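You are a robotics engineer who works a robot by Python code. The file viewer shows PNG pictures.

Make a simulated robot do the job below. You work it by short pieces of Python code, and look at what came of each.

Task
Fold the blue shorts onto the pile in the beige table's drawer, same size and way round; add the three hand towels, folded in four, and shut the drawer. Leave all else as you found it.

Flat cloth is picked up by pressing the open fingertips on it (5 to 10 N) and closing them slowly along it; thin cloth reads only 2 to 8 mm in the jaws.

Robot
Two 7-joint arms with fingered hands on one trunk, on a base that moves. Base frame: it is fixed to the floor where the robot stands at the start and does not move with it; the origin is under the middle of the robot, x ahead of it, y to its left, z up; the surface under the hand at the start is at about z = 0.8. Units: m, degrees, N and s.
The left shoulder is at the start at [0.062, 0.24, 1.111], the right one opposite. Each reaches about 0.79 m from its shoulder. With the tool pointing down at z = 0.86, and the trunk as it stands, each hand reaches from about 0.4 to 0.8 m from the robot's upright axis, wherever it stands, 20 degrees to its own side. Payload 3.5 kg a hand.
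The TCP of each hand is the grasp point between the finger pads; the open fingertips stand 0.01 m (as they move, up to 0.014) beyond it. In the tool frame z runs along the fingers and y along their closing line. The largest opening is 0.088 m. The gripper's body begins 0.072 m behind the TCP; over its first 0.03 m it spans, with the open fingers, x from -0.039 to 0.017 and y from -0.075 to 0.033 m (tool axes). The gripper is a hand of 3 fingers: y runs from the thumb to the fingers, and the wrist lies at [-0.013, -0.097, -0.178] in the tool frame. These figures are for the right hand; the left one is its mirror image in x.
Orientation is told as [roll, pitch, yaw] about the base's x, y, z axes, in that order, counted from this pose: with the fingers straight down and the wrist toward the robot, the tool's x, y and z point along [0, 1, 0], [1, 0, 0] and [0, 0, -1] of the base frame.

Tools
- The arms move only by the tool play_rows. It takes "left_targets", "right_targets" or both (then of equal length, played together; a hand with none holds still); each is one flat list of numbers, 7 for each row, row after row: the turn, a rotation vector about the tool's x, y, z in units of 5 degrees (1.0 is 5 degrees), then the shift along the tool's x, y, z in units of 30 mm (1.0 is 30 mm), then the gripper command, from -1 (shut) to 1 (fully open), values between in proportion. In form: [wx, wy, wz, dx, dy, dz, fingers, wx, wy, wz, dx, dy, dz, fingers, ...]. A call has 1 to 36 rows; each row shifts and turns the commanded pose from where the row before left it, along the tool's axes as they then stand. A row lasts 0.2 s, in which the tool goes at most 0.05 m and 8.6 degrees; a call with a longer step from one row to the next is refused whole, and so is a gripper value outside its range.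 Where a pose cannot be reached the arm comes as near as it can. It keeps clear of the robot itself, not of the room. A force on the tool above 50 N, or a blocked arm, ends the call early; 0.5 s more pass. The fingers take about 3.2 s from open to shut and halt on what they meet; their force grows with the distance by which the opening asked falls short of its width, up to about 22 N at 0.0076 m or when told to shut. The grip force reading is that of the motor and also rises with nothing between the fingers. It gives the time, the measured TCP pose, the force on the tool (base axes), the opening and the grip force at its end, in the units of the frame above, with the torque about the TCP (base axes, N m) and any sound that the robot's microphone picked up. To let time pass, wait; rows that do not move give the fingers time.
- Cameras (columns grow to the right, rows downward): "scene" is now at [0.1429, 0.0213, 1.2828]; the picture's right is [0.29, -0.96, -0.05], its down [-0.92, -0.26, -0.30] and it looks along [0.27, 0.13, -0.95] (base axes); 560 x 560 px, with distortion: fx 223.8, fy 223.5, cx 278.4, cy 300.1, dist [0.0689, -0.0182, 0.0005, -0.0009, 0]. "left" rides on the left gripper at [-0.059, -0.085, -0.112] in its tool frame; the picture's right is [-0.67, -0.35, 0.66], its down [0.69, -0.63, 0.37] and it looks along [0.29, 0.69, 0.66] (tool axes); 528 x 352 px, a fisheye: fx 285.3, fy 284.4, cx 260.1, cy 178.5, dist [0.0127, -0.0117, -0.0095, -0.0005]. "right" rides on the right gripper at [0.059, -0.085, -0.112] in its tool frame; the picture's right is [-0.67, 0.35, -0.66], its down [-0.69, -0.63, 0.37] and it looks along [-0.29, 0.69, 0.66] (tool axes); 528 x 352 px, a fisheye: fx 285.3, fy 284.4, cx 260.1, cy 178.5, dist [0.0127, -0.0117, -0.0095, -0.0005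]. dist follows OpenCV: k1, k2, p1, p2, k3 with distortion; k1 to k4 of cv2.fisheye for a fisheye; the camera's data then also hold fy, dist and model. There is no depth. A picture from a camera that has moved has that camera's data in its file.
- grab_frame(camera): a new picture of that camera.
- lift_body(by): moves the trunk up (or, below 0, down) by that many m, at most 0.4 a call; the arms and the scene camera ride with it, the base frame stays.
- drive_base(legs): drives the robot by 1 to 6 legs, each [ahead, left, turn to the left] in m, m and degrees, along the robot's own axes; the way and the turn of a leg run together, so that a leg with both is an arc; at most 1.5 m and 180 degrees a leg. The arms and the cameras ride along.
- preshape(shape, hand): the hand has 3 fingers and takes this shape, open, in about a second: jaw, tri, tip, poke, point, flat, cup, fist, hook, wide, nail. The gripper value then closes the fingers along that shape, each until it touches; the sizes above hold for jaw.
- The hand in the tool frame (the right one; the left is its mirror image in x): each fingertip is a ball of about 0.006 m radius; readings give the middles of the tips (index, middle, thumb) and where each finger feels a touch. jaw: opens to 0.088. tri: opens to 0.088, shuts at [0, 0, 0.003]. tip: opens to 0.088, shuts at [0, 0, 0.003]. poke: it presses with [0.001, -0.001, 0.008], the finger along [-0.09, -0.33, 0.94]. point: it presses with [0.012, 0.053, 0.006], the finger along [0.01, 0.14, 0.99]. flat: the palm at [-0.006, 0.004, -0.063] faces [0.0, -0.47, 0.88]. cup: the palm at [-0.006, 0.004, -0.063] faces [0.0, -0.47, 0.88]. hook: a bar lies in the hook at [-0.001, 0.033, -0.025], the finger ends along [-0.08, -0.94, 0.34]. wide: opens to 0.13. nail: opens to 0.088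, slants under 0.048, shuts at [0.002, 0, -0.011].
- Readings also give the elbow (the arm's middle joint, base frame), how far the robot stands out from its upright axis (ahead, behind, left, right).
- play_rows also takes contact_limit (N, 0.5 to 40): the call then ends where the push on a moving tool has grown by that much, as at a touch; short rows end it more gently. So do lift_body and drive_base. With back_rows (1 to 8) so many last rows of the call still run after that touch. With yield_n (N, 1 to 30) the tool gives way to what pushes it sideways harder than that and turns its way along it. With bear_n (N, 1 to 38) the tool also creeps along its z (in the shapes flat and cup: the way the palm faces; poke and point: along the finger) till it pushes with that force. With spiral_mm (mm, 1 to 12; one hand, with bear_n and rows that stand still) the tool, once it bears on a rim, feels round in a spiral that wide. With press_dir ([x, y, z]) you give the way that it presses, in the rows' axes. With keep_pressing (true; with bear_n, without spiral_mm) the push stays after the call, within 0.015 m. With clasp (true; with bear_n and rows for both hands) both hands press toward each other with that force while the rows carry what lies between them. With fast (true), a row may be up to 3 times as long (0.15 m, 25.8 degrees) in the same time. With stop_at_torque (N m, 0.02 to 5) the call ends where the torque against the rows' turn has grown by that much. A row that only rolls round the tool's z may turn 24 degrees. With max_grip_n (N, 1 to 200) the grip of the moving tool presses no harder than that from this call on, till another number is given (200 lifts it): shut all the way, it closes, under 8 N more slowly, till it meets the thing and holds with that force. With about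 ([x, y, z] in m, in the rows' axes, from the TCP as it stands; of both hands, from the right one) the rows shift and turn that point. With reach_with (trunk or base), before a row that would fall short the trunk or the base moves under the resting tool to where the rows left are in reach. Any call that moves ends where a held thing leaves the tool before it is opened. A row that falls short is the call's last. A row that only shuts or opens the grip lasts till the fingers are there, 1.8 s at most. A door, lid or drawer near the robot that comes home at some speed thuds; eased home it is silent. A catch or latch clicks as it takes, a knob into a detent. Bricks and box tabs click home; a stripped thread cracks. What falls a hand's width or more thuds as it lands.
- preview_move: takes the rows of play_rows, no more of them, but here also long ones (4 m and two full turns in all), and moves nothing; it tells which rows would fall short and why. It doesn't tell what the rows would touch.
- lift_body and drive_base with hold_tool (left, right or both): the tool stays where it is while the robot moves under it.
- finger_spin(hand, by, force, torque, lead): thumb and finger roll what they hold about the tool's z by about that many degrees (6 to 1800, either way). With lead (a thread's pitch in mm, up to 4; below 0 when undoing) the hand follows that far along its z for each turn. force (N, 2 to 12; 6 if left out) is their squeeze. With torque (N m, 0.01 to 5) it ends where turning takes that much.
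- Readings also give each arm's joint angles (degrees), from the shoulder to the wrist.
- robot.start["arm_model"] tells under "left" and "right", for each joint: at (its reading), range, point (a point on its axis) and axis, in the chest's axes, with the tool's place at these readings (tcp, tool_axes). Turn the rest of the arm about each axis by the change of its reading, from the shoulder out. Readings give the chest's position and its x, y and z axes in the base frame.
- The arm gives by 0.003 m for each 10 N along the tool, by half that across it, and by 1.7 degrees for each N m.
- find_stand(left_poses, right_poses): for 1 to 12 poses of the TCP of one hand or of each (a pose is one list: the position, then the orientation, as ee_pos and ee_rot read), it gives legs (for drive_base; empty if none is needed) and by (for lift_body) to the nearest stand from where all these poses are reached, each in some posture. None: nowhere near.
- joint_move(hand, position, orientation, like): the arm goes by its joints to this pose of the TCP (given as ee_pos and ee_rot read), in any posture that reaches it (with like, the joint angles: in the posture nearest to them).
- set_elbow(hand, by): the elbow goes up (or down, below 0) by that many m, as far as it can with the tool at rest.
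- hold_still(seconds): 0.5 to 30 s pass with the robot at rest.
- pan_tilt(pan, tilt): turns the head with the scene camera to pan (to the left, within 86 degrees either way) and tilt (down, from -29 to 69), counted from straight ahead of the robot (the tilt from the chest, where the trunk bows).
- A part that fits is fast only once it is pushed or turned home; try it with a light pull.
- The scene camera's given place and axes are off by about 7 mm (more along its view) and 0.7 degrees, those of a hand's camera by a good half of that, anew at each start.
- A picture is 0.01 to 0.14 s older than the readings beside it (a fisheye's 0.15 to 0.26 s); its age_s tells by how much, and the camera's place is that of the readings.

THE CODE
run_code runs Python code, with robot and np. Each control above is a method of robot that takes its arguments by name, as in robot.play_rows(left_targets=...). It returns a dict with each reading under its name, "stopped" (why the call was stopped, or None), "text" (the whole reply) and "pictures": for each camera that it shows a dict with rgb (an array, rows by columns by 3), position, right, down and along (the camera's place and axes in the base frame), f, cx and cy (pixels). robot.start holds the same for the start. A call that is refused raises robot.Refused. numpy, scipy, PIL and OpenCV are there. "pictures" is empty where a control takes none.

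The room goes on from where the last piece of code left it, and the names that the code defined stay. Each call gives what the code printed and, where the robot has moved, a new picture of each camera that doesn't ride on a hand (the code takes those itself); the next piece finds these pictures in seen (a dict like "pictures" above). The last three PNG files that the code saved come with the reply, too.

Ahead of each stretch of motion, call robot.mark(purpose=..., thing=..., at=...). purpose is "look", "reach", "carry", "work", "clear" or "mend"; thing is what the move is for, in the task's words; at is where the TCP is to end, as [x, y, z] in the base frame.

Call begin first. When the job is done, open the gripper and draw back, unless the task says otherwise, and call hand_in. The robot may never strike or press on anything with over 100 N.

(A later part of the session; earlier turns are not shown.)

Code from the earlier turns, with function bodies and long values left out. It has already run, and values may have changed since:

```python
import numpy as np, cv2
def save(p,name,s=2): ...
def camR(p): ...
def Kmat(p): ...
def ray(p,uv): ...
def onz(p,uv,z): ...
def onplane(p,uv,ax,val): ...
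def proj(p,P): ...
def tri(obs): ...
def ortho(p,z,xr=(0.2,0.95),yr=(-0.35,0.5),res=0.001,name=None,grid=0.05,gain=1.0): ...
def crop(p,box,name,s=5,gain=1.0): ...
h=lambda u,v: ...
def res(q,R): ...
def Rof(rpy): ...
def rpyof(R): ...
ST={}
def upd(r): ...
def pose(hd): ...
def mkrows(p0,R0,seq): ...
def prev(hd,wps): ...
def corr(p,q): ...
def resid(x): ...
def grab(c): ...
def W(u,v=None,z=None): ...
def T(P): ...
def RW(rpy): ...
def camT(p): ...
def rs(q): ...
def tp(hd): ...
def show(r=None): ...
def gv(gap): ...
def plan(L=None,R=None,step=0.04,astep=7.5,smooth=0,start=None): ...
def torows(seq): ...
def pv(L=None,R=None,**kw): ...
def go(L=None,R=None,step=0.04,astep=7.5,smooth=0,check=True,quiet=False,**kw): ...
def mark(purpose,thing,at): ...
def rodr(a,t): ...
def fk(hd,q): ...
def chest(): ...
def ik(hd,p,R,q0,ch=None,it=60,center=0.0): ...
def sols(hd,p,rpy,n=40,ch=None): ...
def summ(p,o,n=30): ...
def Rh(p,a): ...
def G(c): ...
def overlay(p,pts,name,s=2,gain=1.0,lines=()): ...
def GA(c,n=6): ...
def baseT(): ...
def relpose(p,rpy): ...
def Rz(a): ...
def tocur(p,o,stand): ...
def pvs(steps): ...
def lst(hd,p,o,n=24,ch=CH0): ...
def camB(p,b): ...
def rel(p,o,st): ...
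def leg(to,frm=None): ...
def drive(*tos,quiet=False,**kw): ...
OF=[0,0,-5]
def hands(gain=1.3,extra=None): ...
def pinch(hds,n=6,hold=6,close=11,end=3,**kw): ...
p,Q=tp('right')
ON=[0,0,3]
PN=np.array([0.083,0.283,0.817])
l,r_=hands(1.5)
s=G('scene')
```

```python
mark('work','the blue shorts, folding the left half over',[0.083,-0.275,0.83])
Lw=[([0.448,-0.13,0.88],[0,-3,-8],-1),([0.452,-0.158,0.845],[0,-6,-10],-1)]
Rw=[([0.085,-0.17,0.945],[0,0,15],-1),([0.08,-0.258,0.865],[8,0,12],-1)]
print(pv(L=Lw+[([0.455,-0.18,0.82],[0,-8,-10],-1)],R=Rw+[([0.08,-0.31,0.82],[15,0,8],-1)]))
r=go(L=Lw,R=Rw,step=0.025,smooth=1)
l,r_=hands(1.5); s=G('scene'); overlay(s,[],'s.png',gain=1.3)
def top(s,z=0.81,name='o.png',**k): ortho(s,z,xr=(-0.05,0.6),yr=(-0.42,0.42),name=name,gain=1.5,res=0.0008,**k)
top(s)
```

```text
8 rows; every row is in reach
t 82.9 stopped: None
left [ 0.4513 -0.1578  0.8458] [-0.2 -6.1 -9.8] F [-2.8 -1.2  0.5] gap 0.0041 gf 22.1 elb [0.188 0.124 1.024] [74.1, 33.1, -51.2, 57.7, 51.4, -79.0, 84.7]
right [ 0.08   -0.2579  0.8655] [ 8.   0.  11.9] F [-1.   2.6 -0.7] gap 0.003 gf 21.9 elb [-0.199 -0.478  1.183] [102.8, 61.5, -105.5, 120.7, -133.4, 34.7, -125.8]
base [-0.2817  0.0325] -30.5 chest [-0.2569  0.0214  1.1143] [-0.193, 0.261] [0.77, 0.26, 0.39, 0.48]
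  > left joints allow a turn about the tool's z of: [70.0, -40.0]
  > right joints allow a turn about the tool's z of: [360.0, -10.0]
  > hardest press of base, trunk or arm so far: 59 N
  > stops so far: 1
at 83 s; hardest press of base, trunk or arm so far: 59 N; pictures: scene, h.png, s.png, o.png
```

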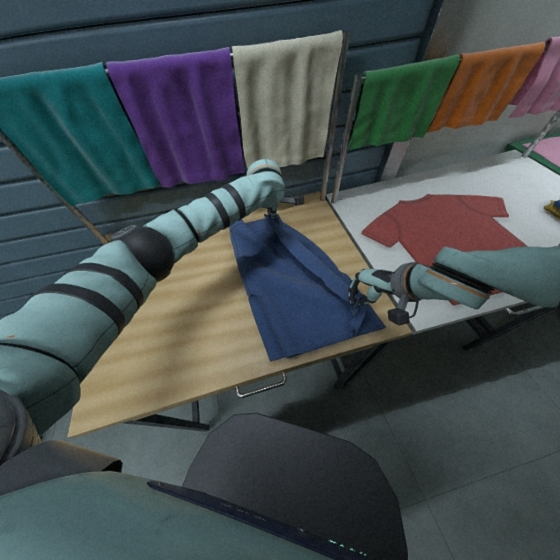

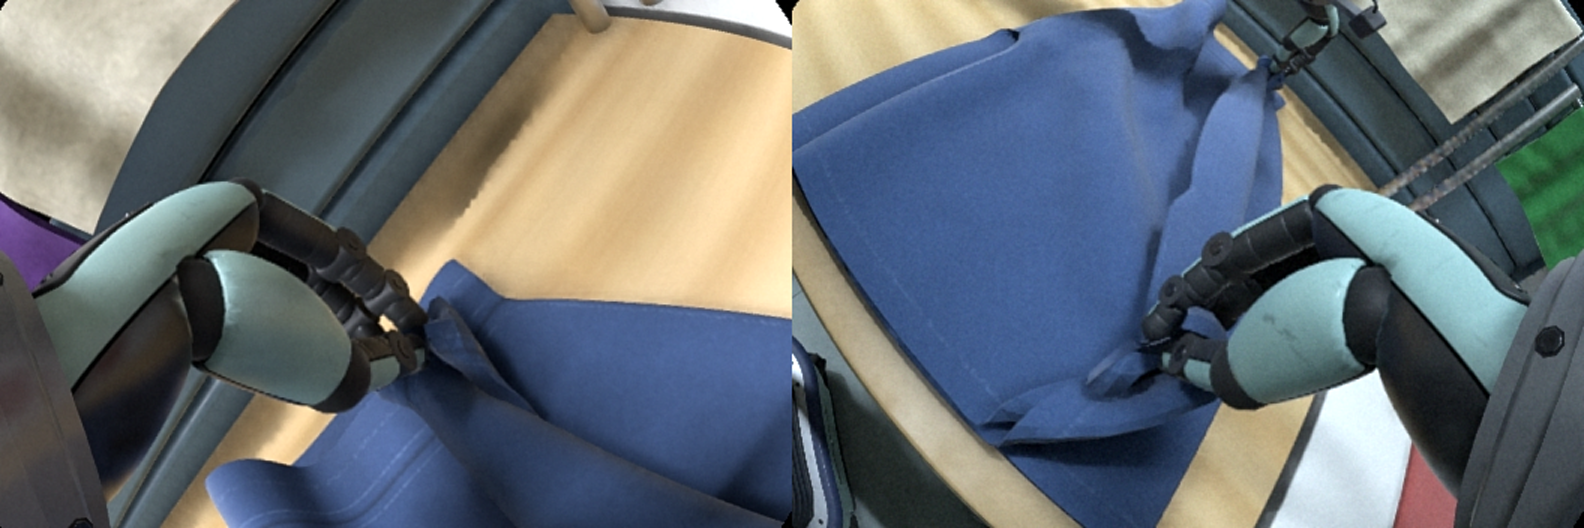

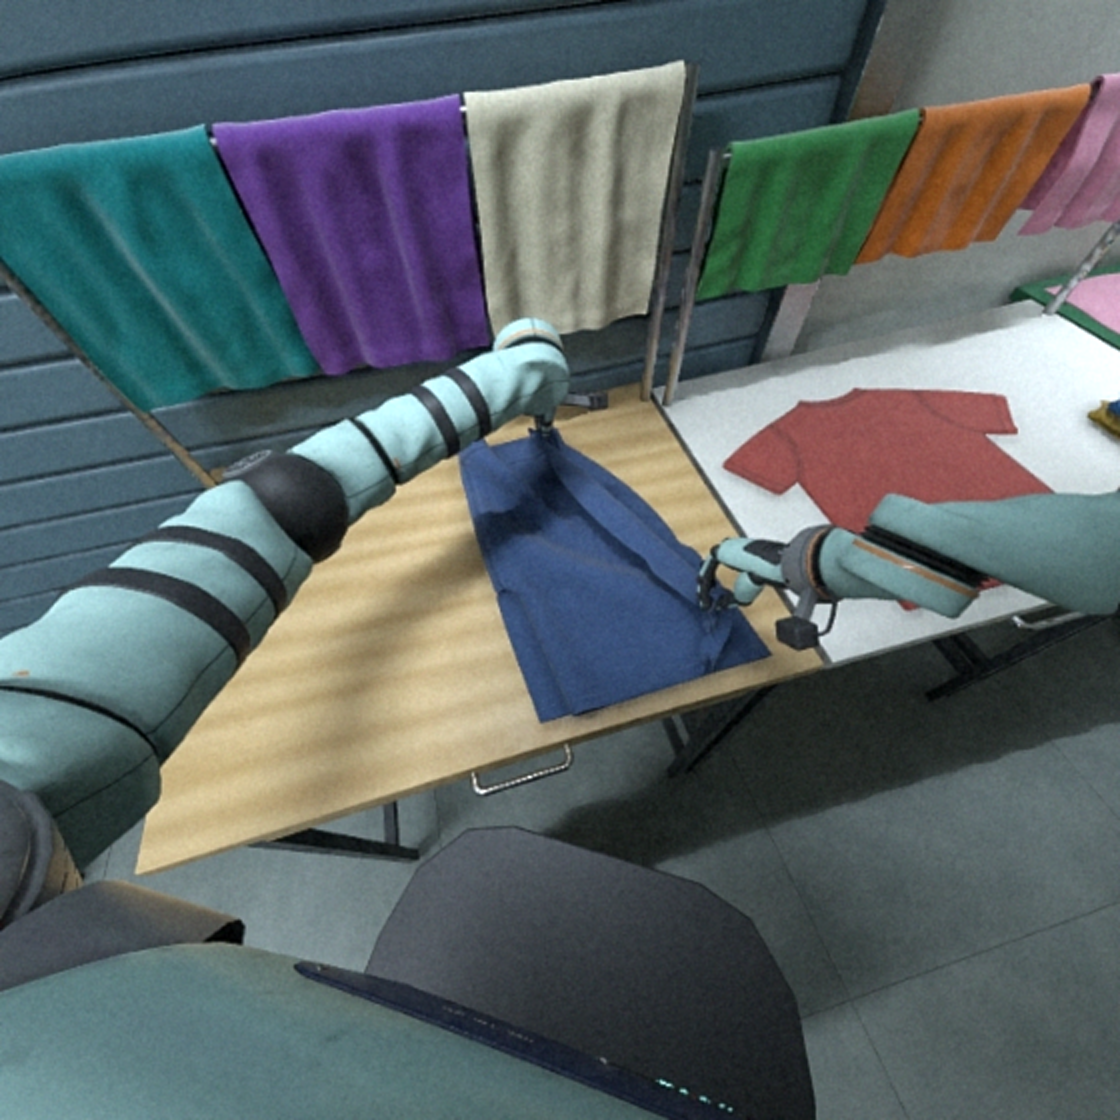

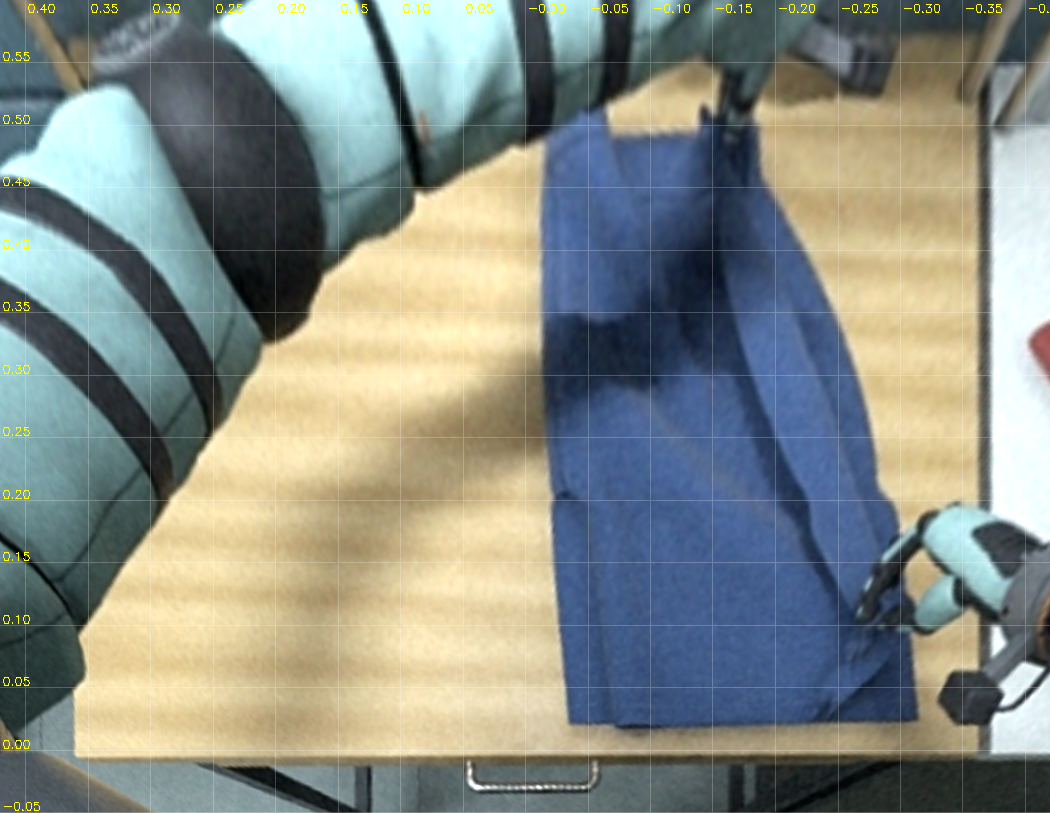

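```python
mark('mend','the blue shorts, laying the top half in line',[0.085,-0.2,0.89])
Lw=[([0.45,-0.08,0.925],[0,0,-8],-1),([0.448,0.015,0.955],[0,0,-5],-1),([0.449,0.0,0.935],[0,0,-5],-1,2),([0.452,-0.10,0.865],[8,-3,-8],-1)]
Rw=[([0.088,-0.13,1.0],[5,0,15],-1),([0.092,0.0,1.05],[0,0,18],-1),([0.09,-0.03,1.02],[5,0,18],-1,2),([0.083,-0.195,0.895],[25,0,12],-1)]
print(pv(L=Lw+[([0.453,-0.14,0.83],[15,-5,-8],-1)],R=Rw+[([0.08,-0.25,0.835],[45,0,8],-1)]))
```

```text
20 rows; every row is in reach
at 83 s; hardest press of base, trunk or arm so far: 59 N; pictures: scene
```

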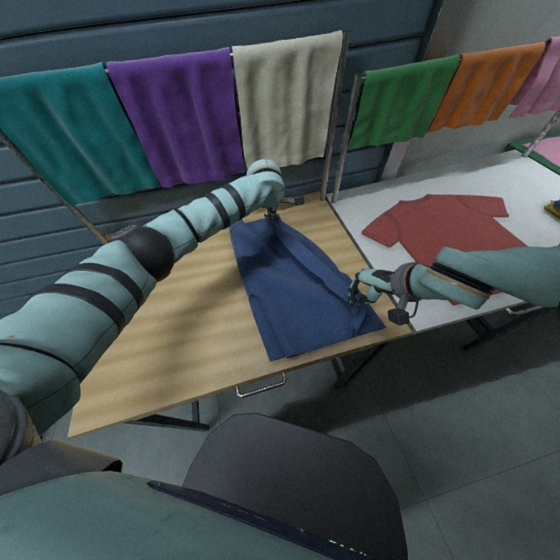

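```python
r=go(L=Lw,R=Rw,step=0.03,smooth=1)
l,r_=hands(1.5); s=G('scene'); top(s)
```

```text
t 88.6 stopped: None
left [ 0.4523 -0.0999  0.8646] [ 8.2 -3.  -8. ] F [-1.3  0.3 -1.5] gap 0.0041 gf 22.4 elb [0.197 0.153 1.032] [73.2, 38.9, -49.4, 64.8, 58.2, -93.7, 85.4]
right [ 0.0819 -0.1935  0.8945] [24.7  0.  12.1] F [-0.   0.2 -0.2] gap 0.003 gf 22.1 elb [-0.187 -0.474  1.177] [101.8, 59.2, -100.7, 119.7, -113.5, 25.4, -127.6]
base [-0.2817  0.0325] -30.5 chest [-0.2567  0.0219  1.1134] [-0.193, 0.261] [0.74, 0.26, 0.42, 0.46]
  > left joints allow a turn about the tool's z of: [80.0, -50.0]
  > right joints allow a turn about the tool's z of: [360.0, 0.0]
  > hardest press of base, trunk or arm so far: 59 N
  > stops so far: 1
at 89 s; hardest press of base, trunk or arm so far: 59 N; pictures: scene, h.png, o.png
```

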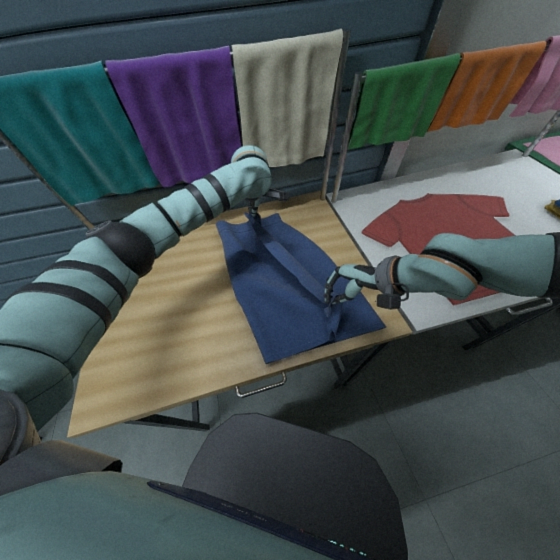

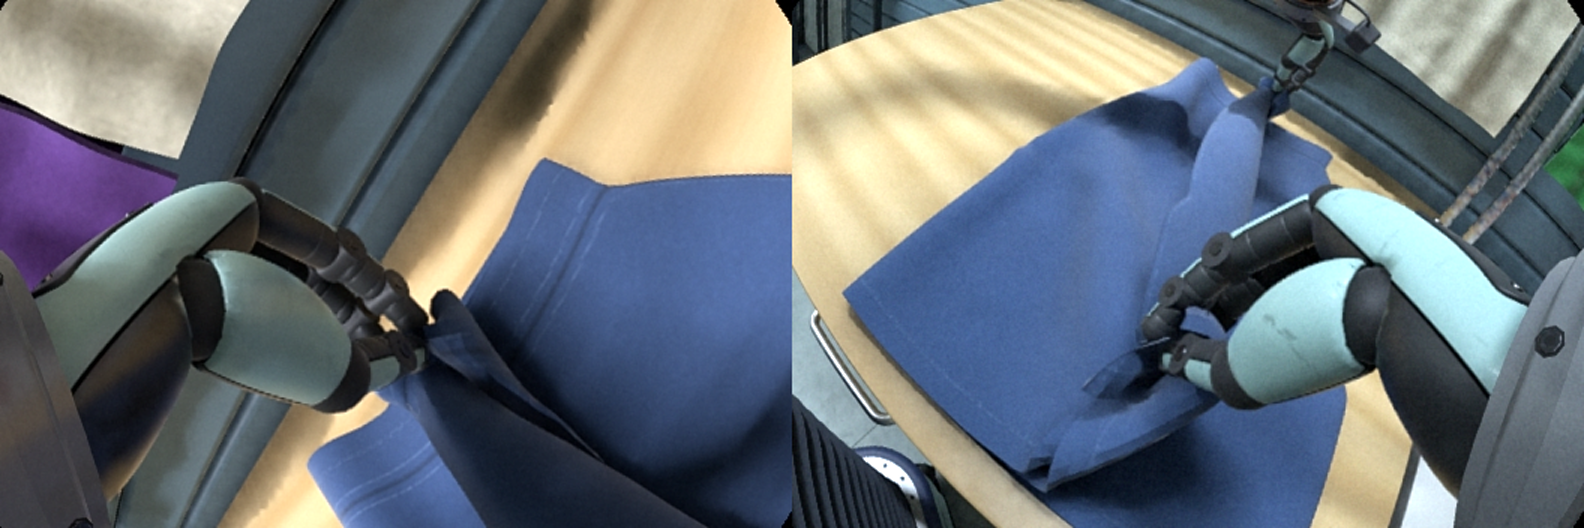

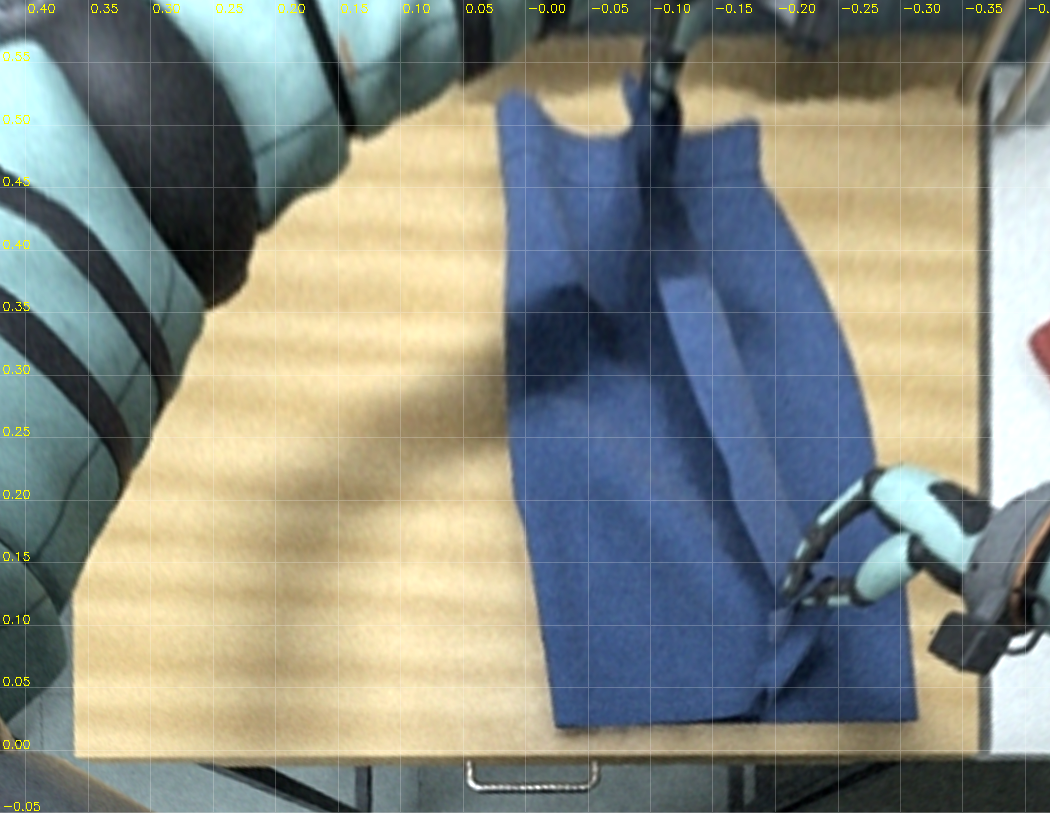

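```python
mark('work','the blue shorts, laying the top half down',[0.08,-0.255,0.835])
r=go(L=[([0.454,-0.152,0.829],[18,-5,-8],-1,5)],R=[([0.08,-0.255,0.836],[48,0,8],-1,5)],step=0.03)
l,r_=hands(1.5); s=G('scene'); top(s)
```

```text
t 90.8 stopped: None
left [ 0.4542 -0.1534  0.8297] [17.9 -5.  -8. ] F [-2.6 -0.3 -0.8] gap 0.0037 gf 22.6 elb [0.162 0.049 1.04 ] [81.9, 20.1, -57.1, 34.2, 48.4, -84.8, 79.8]
right [ 0.0789 -0.2557  0.8351] [48.3 -0.1  7.9] F [-1.7  1.9  0.6] gap 0.0026 gf 22.2 elb [-0.176 -0.469  1.167] [102.3, 55.2, -127.4, 100.3, -129.3, -29.6, -74.8]
base [-0.2817  0.0325] -30.5 chest [-0.2574  0.0208  1.1153] [-0.193, 0.261] [0.77, 0.26, 0.31, 0.46]
  > left joints allow a turn about the tool's z of: [60.0, -10.0]
  > right joints allow a turn about the tool's z of: [40.0, -190.0]
  > hardest press of base, trunk or arm so far: 59 N
  > stops so far: 1
at 91 s; hardest press of base, trunk or arm so far: 59 N; pictures: scene, h.png, o.png
```

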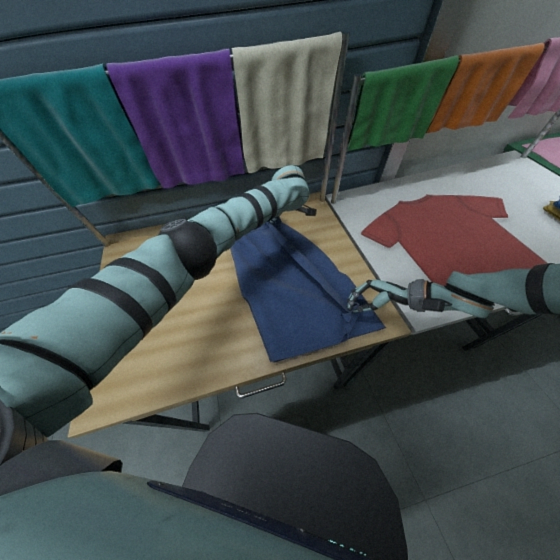

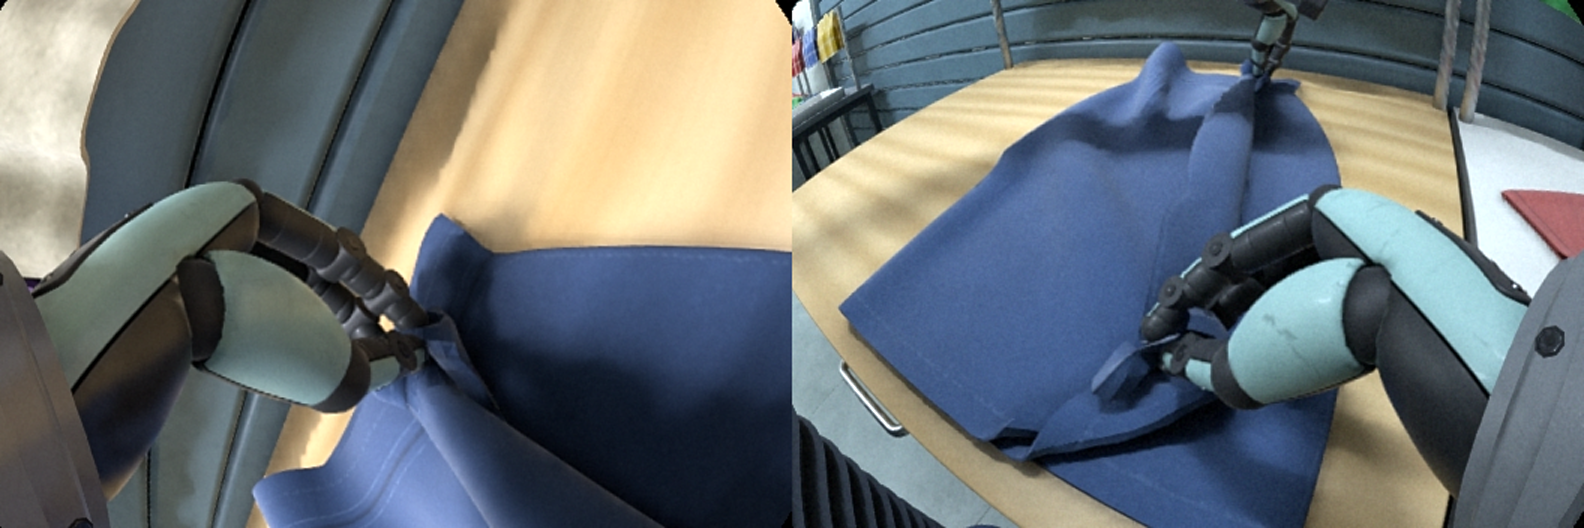

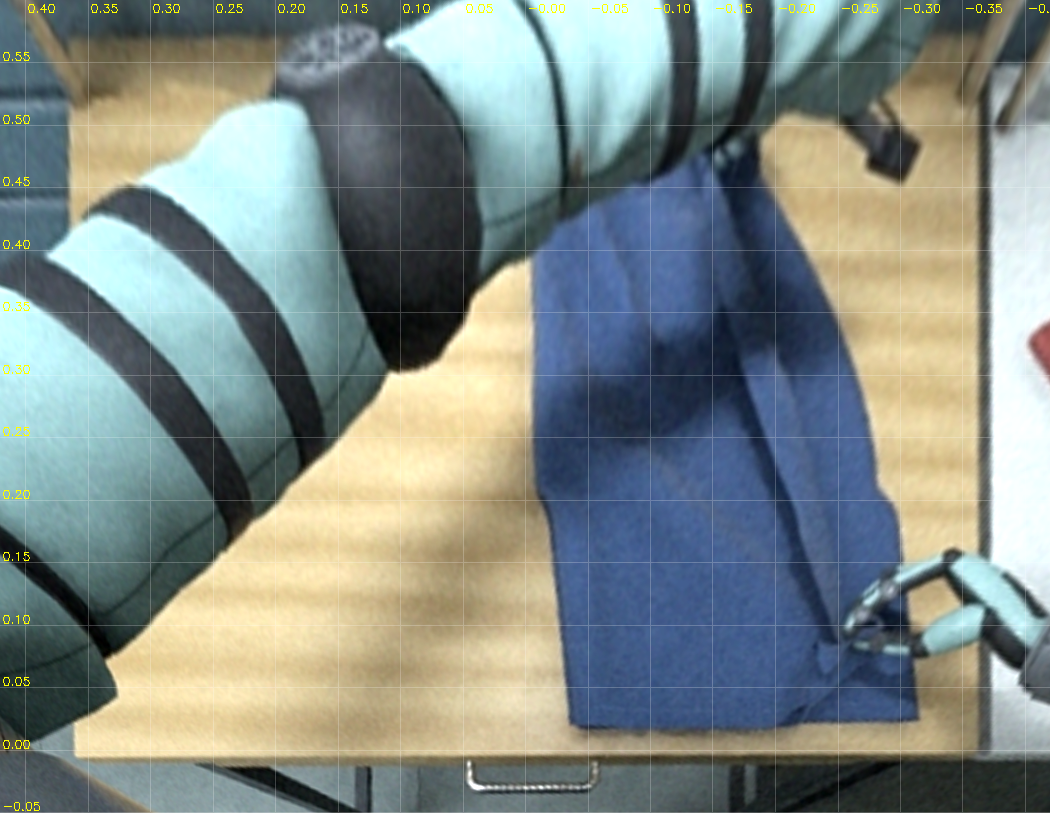

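```python
mark('clear','the blue shorts',[0.09,-0.33,0.90])
Lw=[(None,None,gv(0.065),3),([0.452,-0.172,0.838],[15,-8,-10],None,3),([0.43,-0.172,0.89],[8,-8,-10],None,3)]
Rw=[(None,None,1,3),([0.08,-0.30,0.84],[45,0,8],None,3),([0.085,-0.33,0.89],[30,0,12],None,3)]
print(pv(L=Lw,R=Rw))
r=go(L=Lw,R=Rw)
l,r_=hands(1.5); s=G('scene'); top(s)
```

```text
9 rows; every row is in reach
t 95.0 stopped: None
left [ 0.4294 -0.1705  0.89  ] [  8.3  -8.1 -10. ] F [-0.9  0.  -1.3] gap 0.0648 gf 0.0 elb [0.187 0.102 1.044] [79.0, 30.9, -53.0, 61.1, 54.0, -95.1, 90.4]
right [ 0.086  -0.329   0.8911] [30.   0.2 12. ] F [-4.   0.6 -1.2] gap 0.0877 gf 0.1 elb [-0.186 -0.447  1.254] [123.0, 56.7, -142.7, 100.3, -140.7, -30.2, -67.0]
base [-0.2817  0.0325] -30.5 chest [-0.2573  0.0216  1.1147] [-0.193, 0.261] [0.77, 0.26, 0.37, 0.44]
  > left joints allow a turn about the tool's z of: [80.0, -40.0]
  > right joints allow a turn about the tool's z of: [20.0, -180.0]
  > hardest press of base, trunk or arm so far: 59 N
  > stops so far: 1
at 95 s; hardest press of base, trunk or arm so far: 59 N; pictures: scene, h.png, o.png
```

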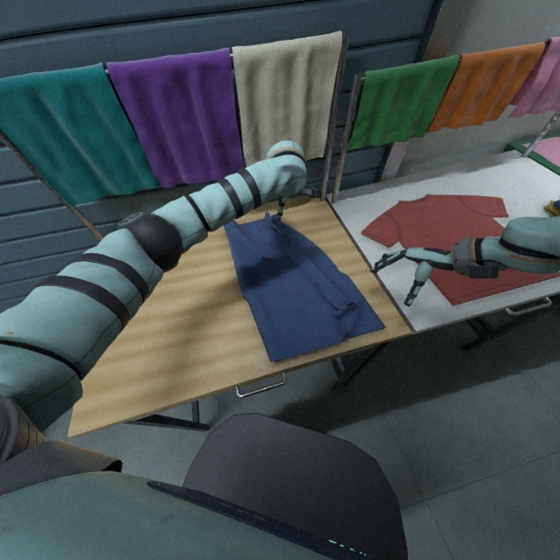

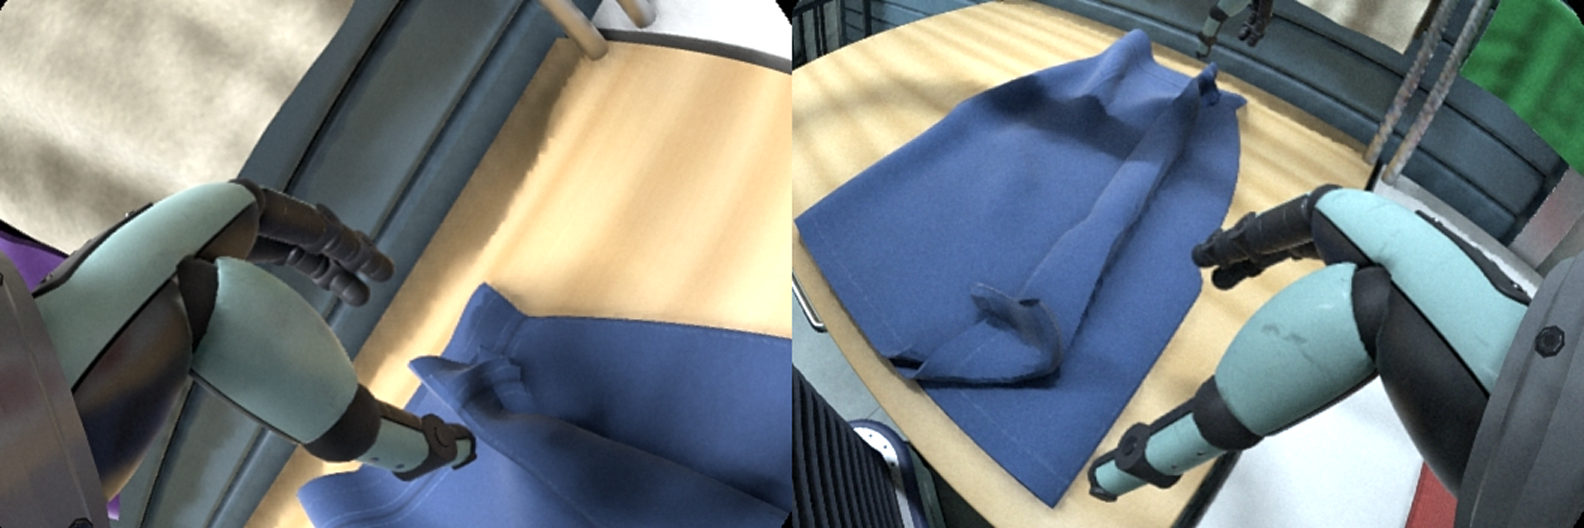

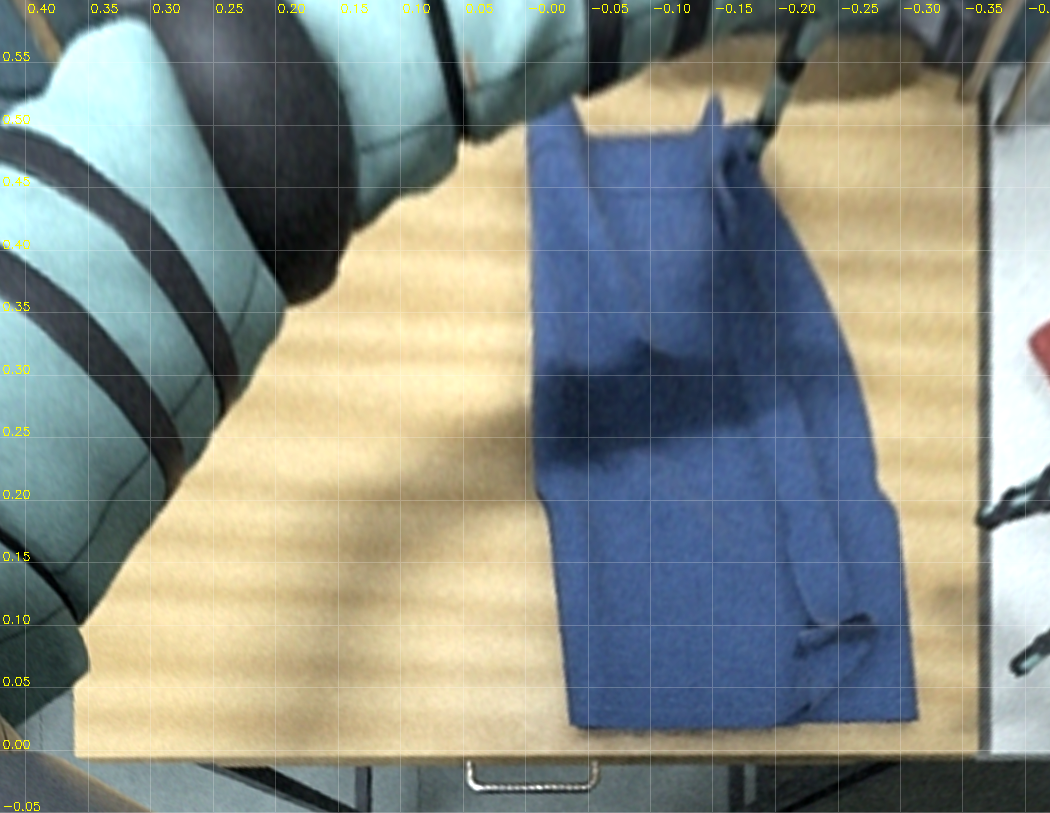

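```python
s=GA('scene',6); r_=GA('right',4); l=GA('left',4); B1=(s,l,r_)
crop(s,(215,195,395,370),'c.png',s=6,gain=2.2)
crop(r_,(30,10,330,350),'c2.png',s=3,gain=1.7)
crop(l,(180,170,460,352),'c3.png',s=4,gain=1.7)
```

```text
at 95 s; hardest press of base, trunk or arm so far: 59 N; pictures: c.png, c2.png, c3.png
```

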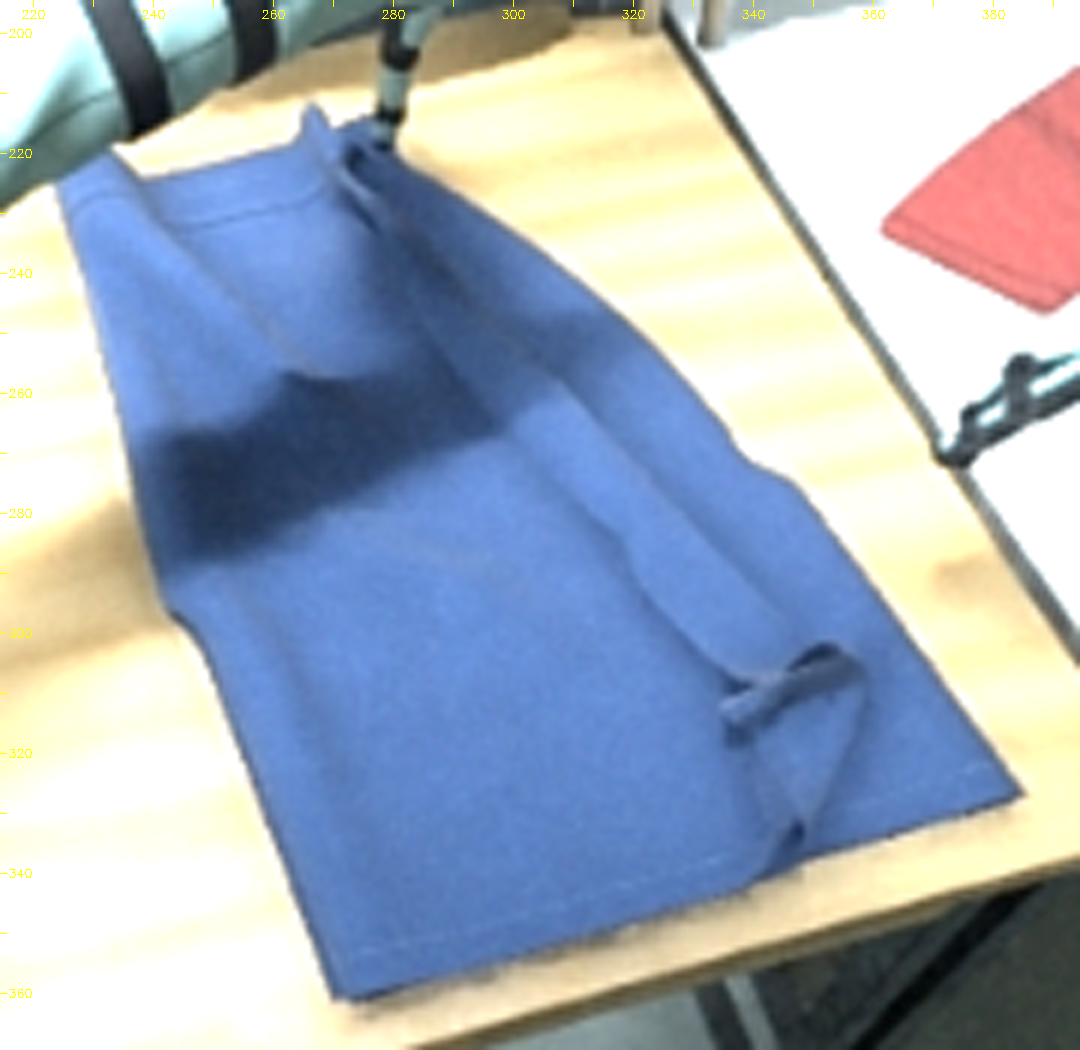

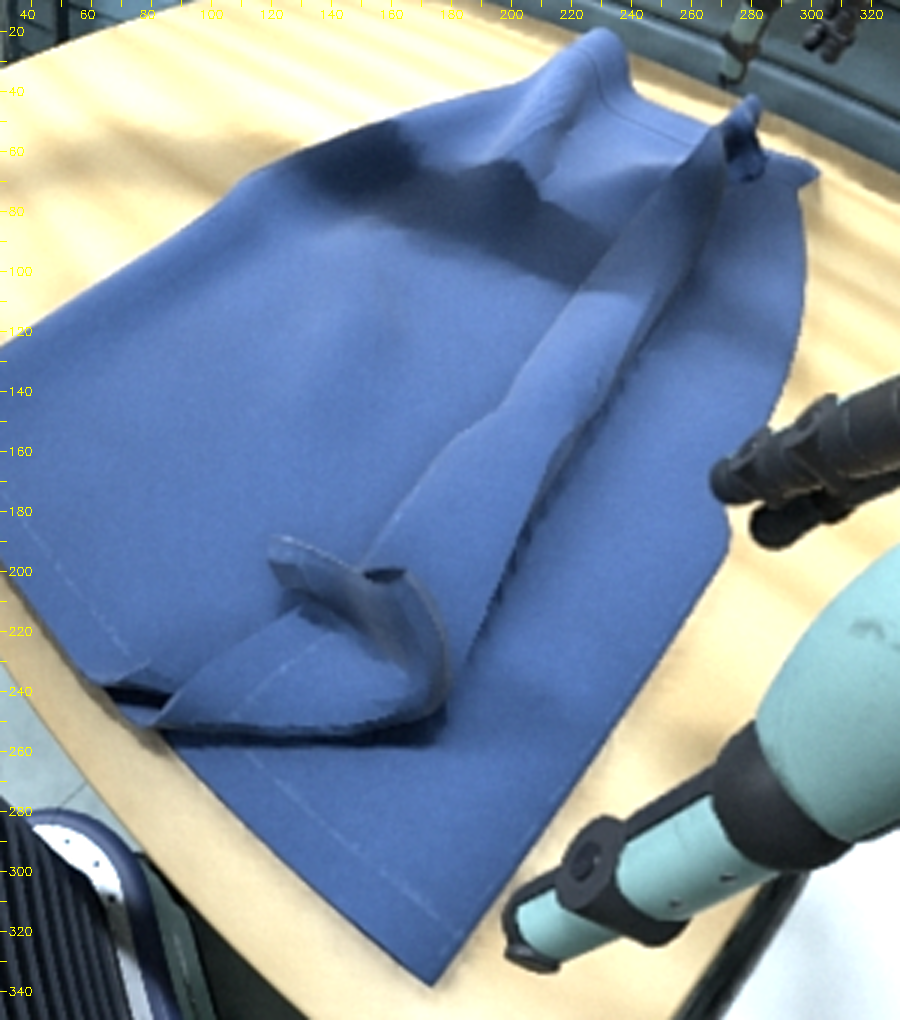

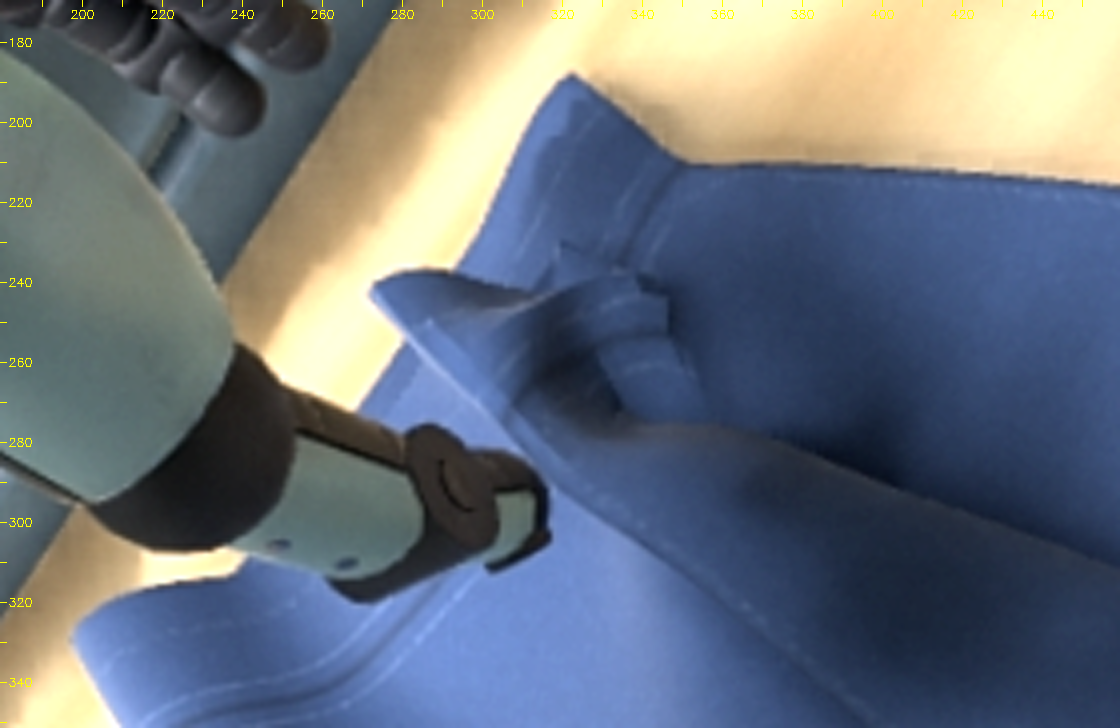

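```python
print('hem tab',tri([(s,(335,311.5)),(r_,(122,189))]),tri([(s,(336,315)),(r_,(122,204))]))
print('ridge',tri([(s,(352,302.5)),(r_,(163,199))]))
print('notch',tri([(s,(318.5,285)),(r_,(195,146))]))
print('waist tab',tri([(s,(266,212)),(r_,(280,42)),(l,(272,242))]))
print('hump',tri([(s,(232,219)),(r_,(230,20))]))
print('low waist corner',tri([(r_,(303,67)),(l,(322,188))]))
print('hem fold',tri([(s,(348,334)),(r_,(82,251))]))
print('low hem corner',tri([(s,(385,327)),(r_,(174,338))]))
def curve(p1,pts1,p2,pts2):
    out=[]; pts2=np.array(pts2,float); t=np.linspace(0,len(pts2)-1,200); dense=np.c_[np.interp(t,range(len(pts2)),pts2[:,0]),np.interp(t,range(len(pts2)),pts2[:,1])]
    d2=ray(p2,dense)
    for uv in pts1:
        d=ray(p1,[uv])[0]; n=np.cross(d,p2['position']-p1['position']); n/=np.linalg.norm(n); i=np.argmin(np.abs(d2@n))
        X,e=tri([(p1,uv),(p2,dense[i])]); out.append(np.r_[X,e[0]])
    return np.array(out)
print(curve(s,[(334,306),(328,300),(321,292),(310,277),(300,267),(290,255),(283,243),(276,231)],r_,[(150,198),(165,178),(180,157),(195,146),(207,127),(223,106),(238,87),(255,65),(268,51)]))
```

```text
hem tab (array([ 0.0835, -0.212 ,  0.8326]), [0.0012, 0.0012]) (array([ 0.079 , -0.2152,  0.8201]), [0.0019, 0.0019])
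ridge (array([ 0.0905, -0.2535,  0.8471]), [0.0013, 0.0013])
notch (array([ 0.18  , -0.2095,  0.8155]), [0.0005, 0.0005])
waist tab (array([ 0.4701, -0.142 ,  0.8491]), [0.0006, 0.001, 0.001])
hump (array([ 0.4587, -0.0335,  0.8583]), [0.0, 0.0])
low waist corner (array([ 0.4982, -0.1905,  0.8121]), [0.0001, 0.0001])
hem fold (array([ 0.0268, -0.2231,  0.8167]), [0.0027, 0.0027])
low hem corner (array([ 0.0271, -0.3194,  0.7994]), [0.0009, 0.0009])
[[ 0.1088 -0.2232  0.8138  0.    ]
 [ 0.1303 -0.2165  0.8121  0.0001]
 [ 0.1581 -0.2083  0.813   0.0001]
 [ 0.2122 -0.1975  0.8144  0.0001]
 [ 0.2553 -0.1835  0.8126  0.0002]
 [ 0.3054 -0.1694  0.8149  0.0001]
 [ 0.3477 -0.1607  0.8253  0.0002]
 [ 0.3922 -0.1518  0.8357  0.0003]]
at 95 s; hardest press of base, trunk or arm so far: 59 N; pictures: none, as the robot has not moved
```

```python
mark('work','the blue shorts, turning the side edge out flat',[0.09,-0.335,0.816])
o=[0,0,8]
Rw=[([0.135,-0.2,0.875],[8,0,10],1),([0.147,-0.165,0.835],o,1),([0.147,-0.17,0.816],o,1,2),([0.085,-0.335,0.815],o,1,9),([0.085,-0.345,0.87],[5,0,10],1)]
print(pv(R=Rw))
r=go(R=Rw)
l,r_=hands(1.5); s=GA('scene',3); top(s)
```

```text
19 rows; every row is in reach
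t 99.3 stopped: None
left [ 0.4296 -0.1709  0.8894] [  8.3  -8.  -10. ] F [-0.7 -0.5 -0.4] gap 0.0648 gf 0.0 elb [0.188 0.102 1.043] [79.1, 31.0, -52.9, 61.2, 54.1, -95.3, 90.5]
right [ 0.086  -0.3455  0.8706] [ 5.1  0.  10. ] F [-3.1  0.7  0.4] gap 0.0877 gf 0.0 elb [-0.203 -0.458  1.249] [121.4, 61.3, -132.9, 112.6, -120.7, 11.4, -123.4]
base [-0.2817  0.0326] -30.5 chest [-0.2567  0.0211  1.1135] [-0.193, 0.261] [0.77, 0.26, 0.37, 0.46]
  > right joints allow a turn about the tool's z of: [350.0, -10.0]
  > hardest press of base, trunk or arm so far: 59 N
  > stops so far: 1
at 99 s; hardest press of base, trunk or arm so far: 59 N; pictures: scene, h.png, o.png
```

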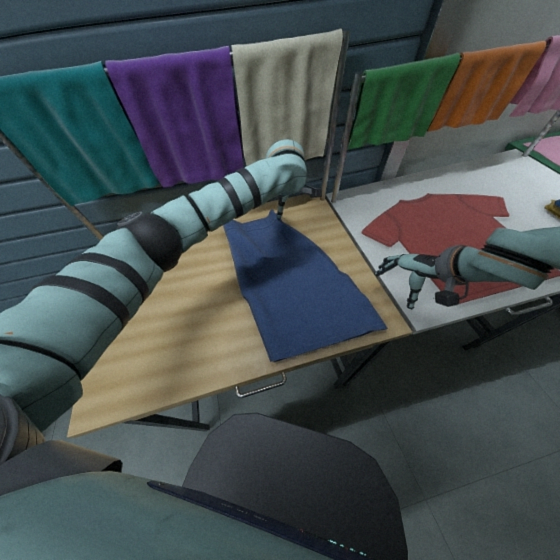

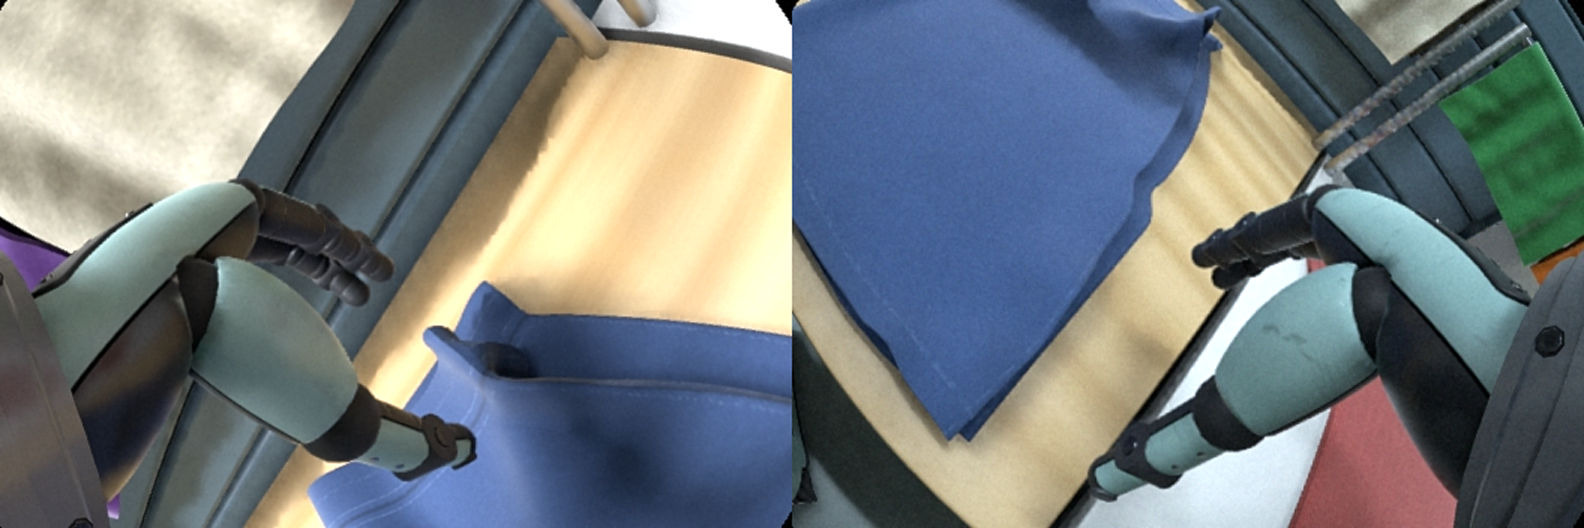

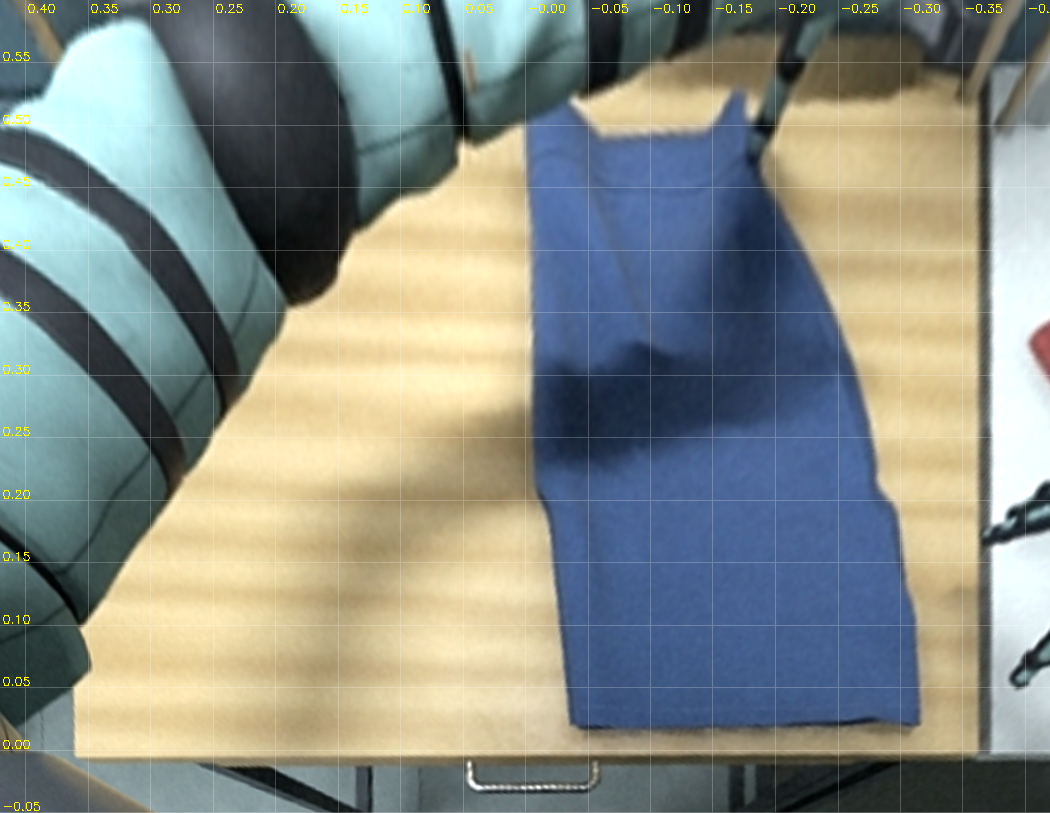

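```python
mark('work','the blue shorts, creasing the waistband fold',[0.437,-0.016,0.816])
o=[0,0,-4]
r=go(L=[([0.43,-0.08,0.90],o,1),([0.432,-0.024,0.882],o,1),([0.432,-0.018,0.83],o,1,3),([0.432,-0.018,0.8135],o,1,3),(None,None,1,1)],smooth=1)
l,r_=hands(1.5)
mark('work','the blue shorts, turning the waist corner flat',[0.432,-0.2,0.816])
Lw=[([0.43,-0.03,0.85],o,1,2),([0.43,-0.085,0.845],[0,0,-8],1,2),([0.43,-0.10,0.817],[0,0,-10],1,2),([0.436,-0.2,0.816],[0,0,-14],1,7),([0.42,-0.2,0.87],[0,-4,-14],1)]
print(pv(L=Lw))
```

```text
t 102.0 stopped: None
left [ 0.4315 -0.0169  0.8137] [ 0.  -0.2 -4.2] F [-0.1  0.3  1.9] gap 0.0825 gf 0.1 elb [0.184 0.251 1.001] [57.0, 51.4, -43.9, 81.6, 59.0, -86.9, 90.4]
right [ 0.0858 -0.3445  0.8707] [ 5.1  0.  10. ] F [-2.4  0.3  0.4] gap 0.0877 gf 0.0 elb [-0.202 -0.458  1.249] [120.9, 61.1, -132.6, 112.3, -121.0, 11.5, -123.2]
base [-0.2817  0.0325] -30.5 chest [-0.2576  0.0224  1.1151] [-0.193, 0.261] [0.7, 0.26, 0.5, 0.46]
  > left joints allow a turn about the tool's z of: [100.0, -80.0]
  > hardest press of base, trunk or arm so far: 59 N
  > stops so far: 1
15 rows; every row is in reach
at 102 s; hardest press of base, trunk or arm so far: 59 N; pictures: scene, h.png
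```

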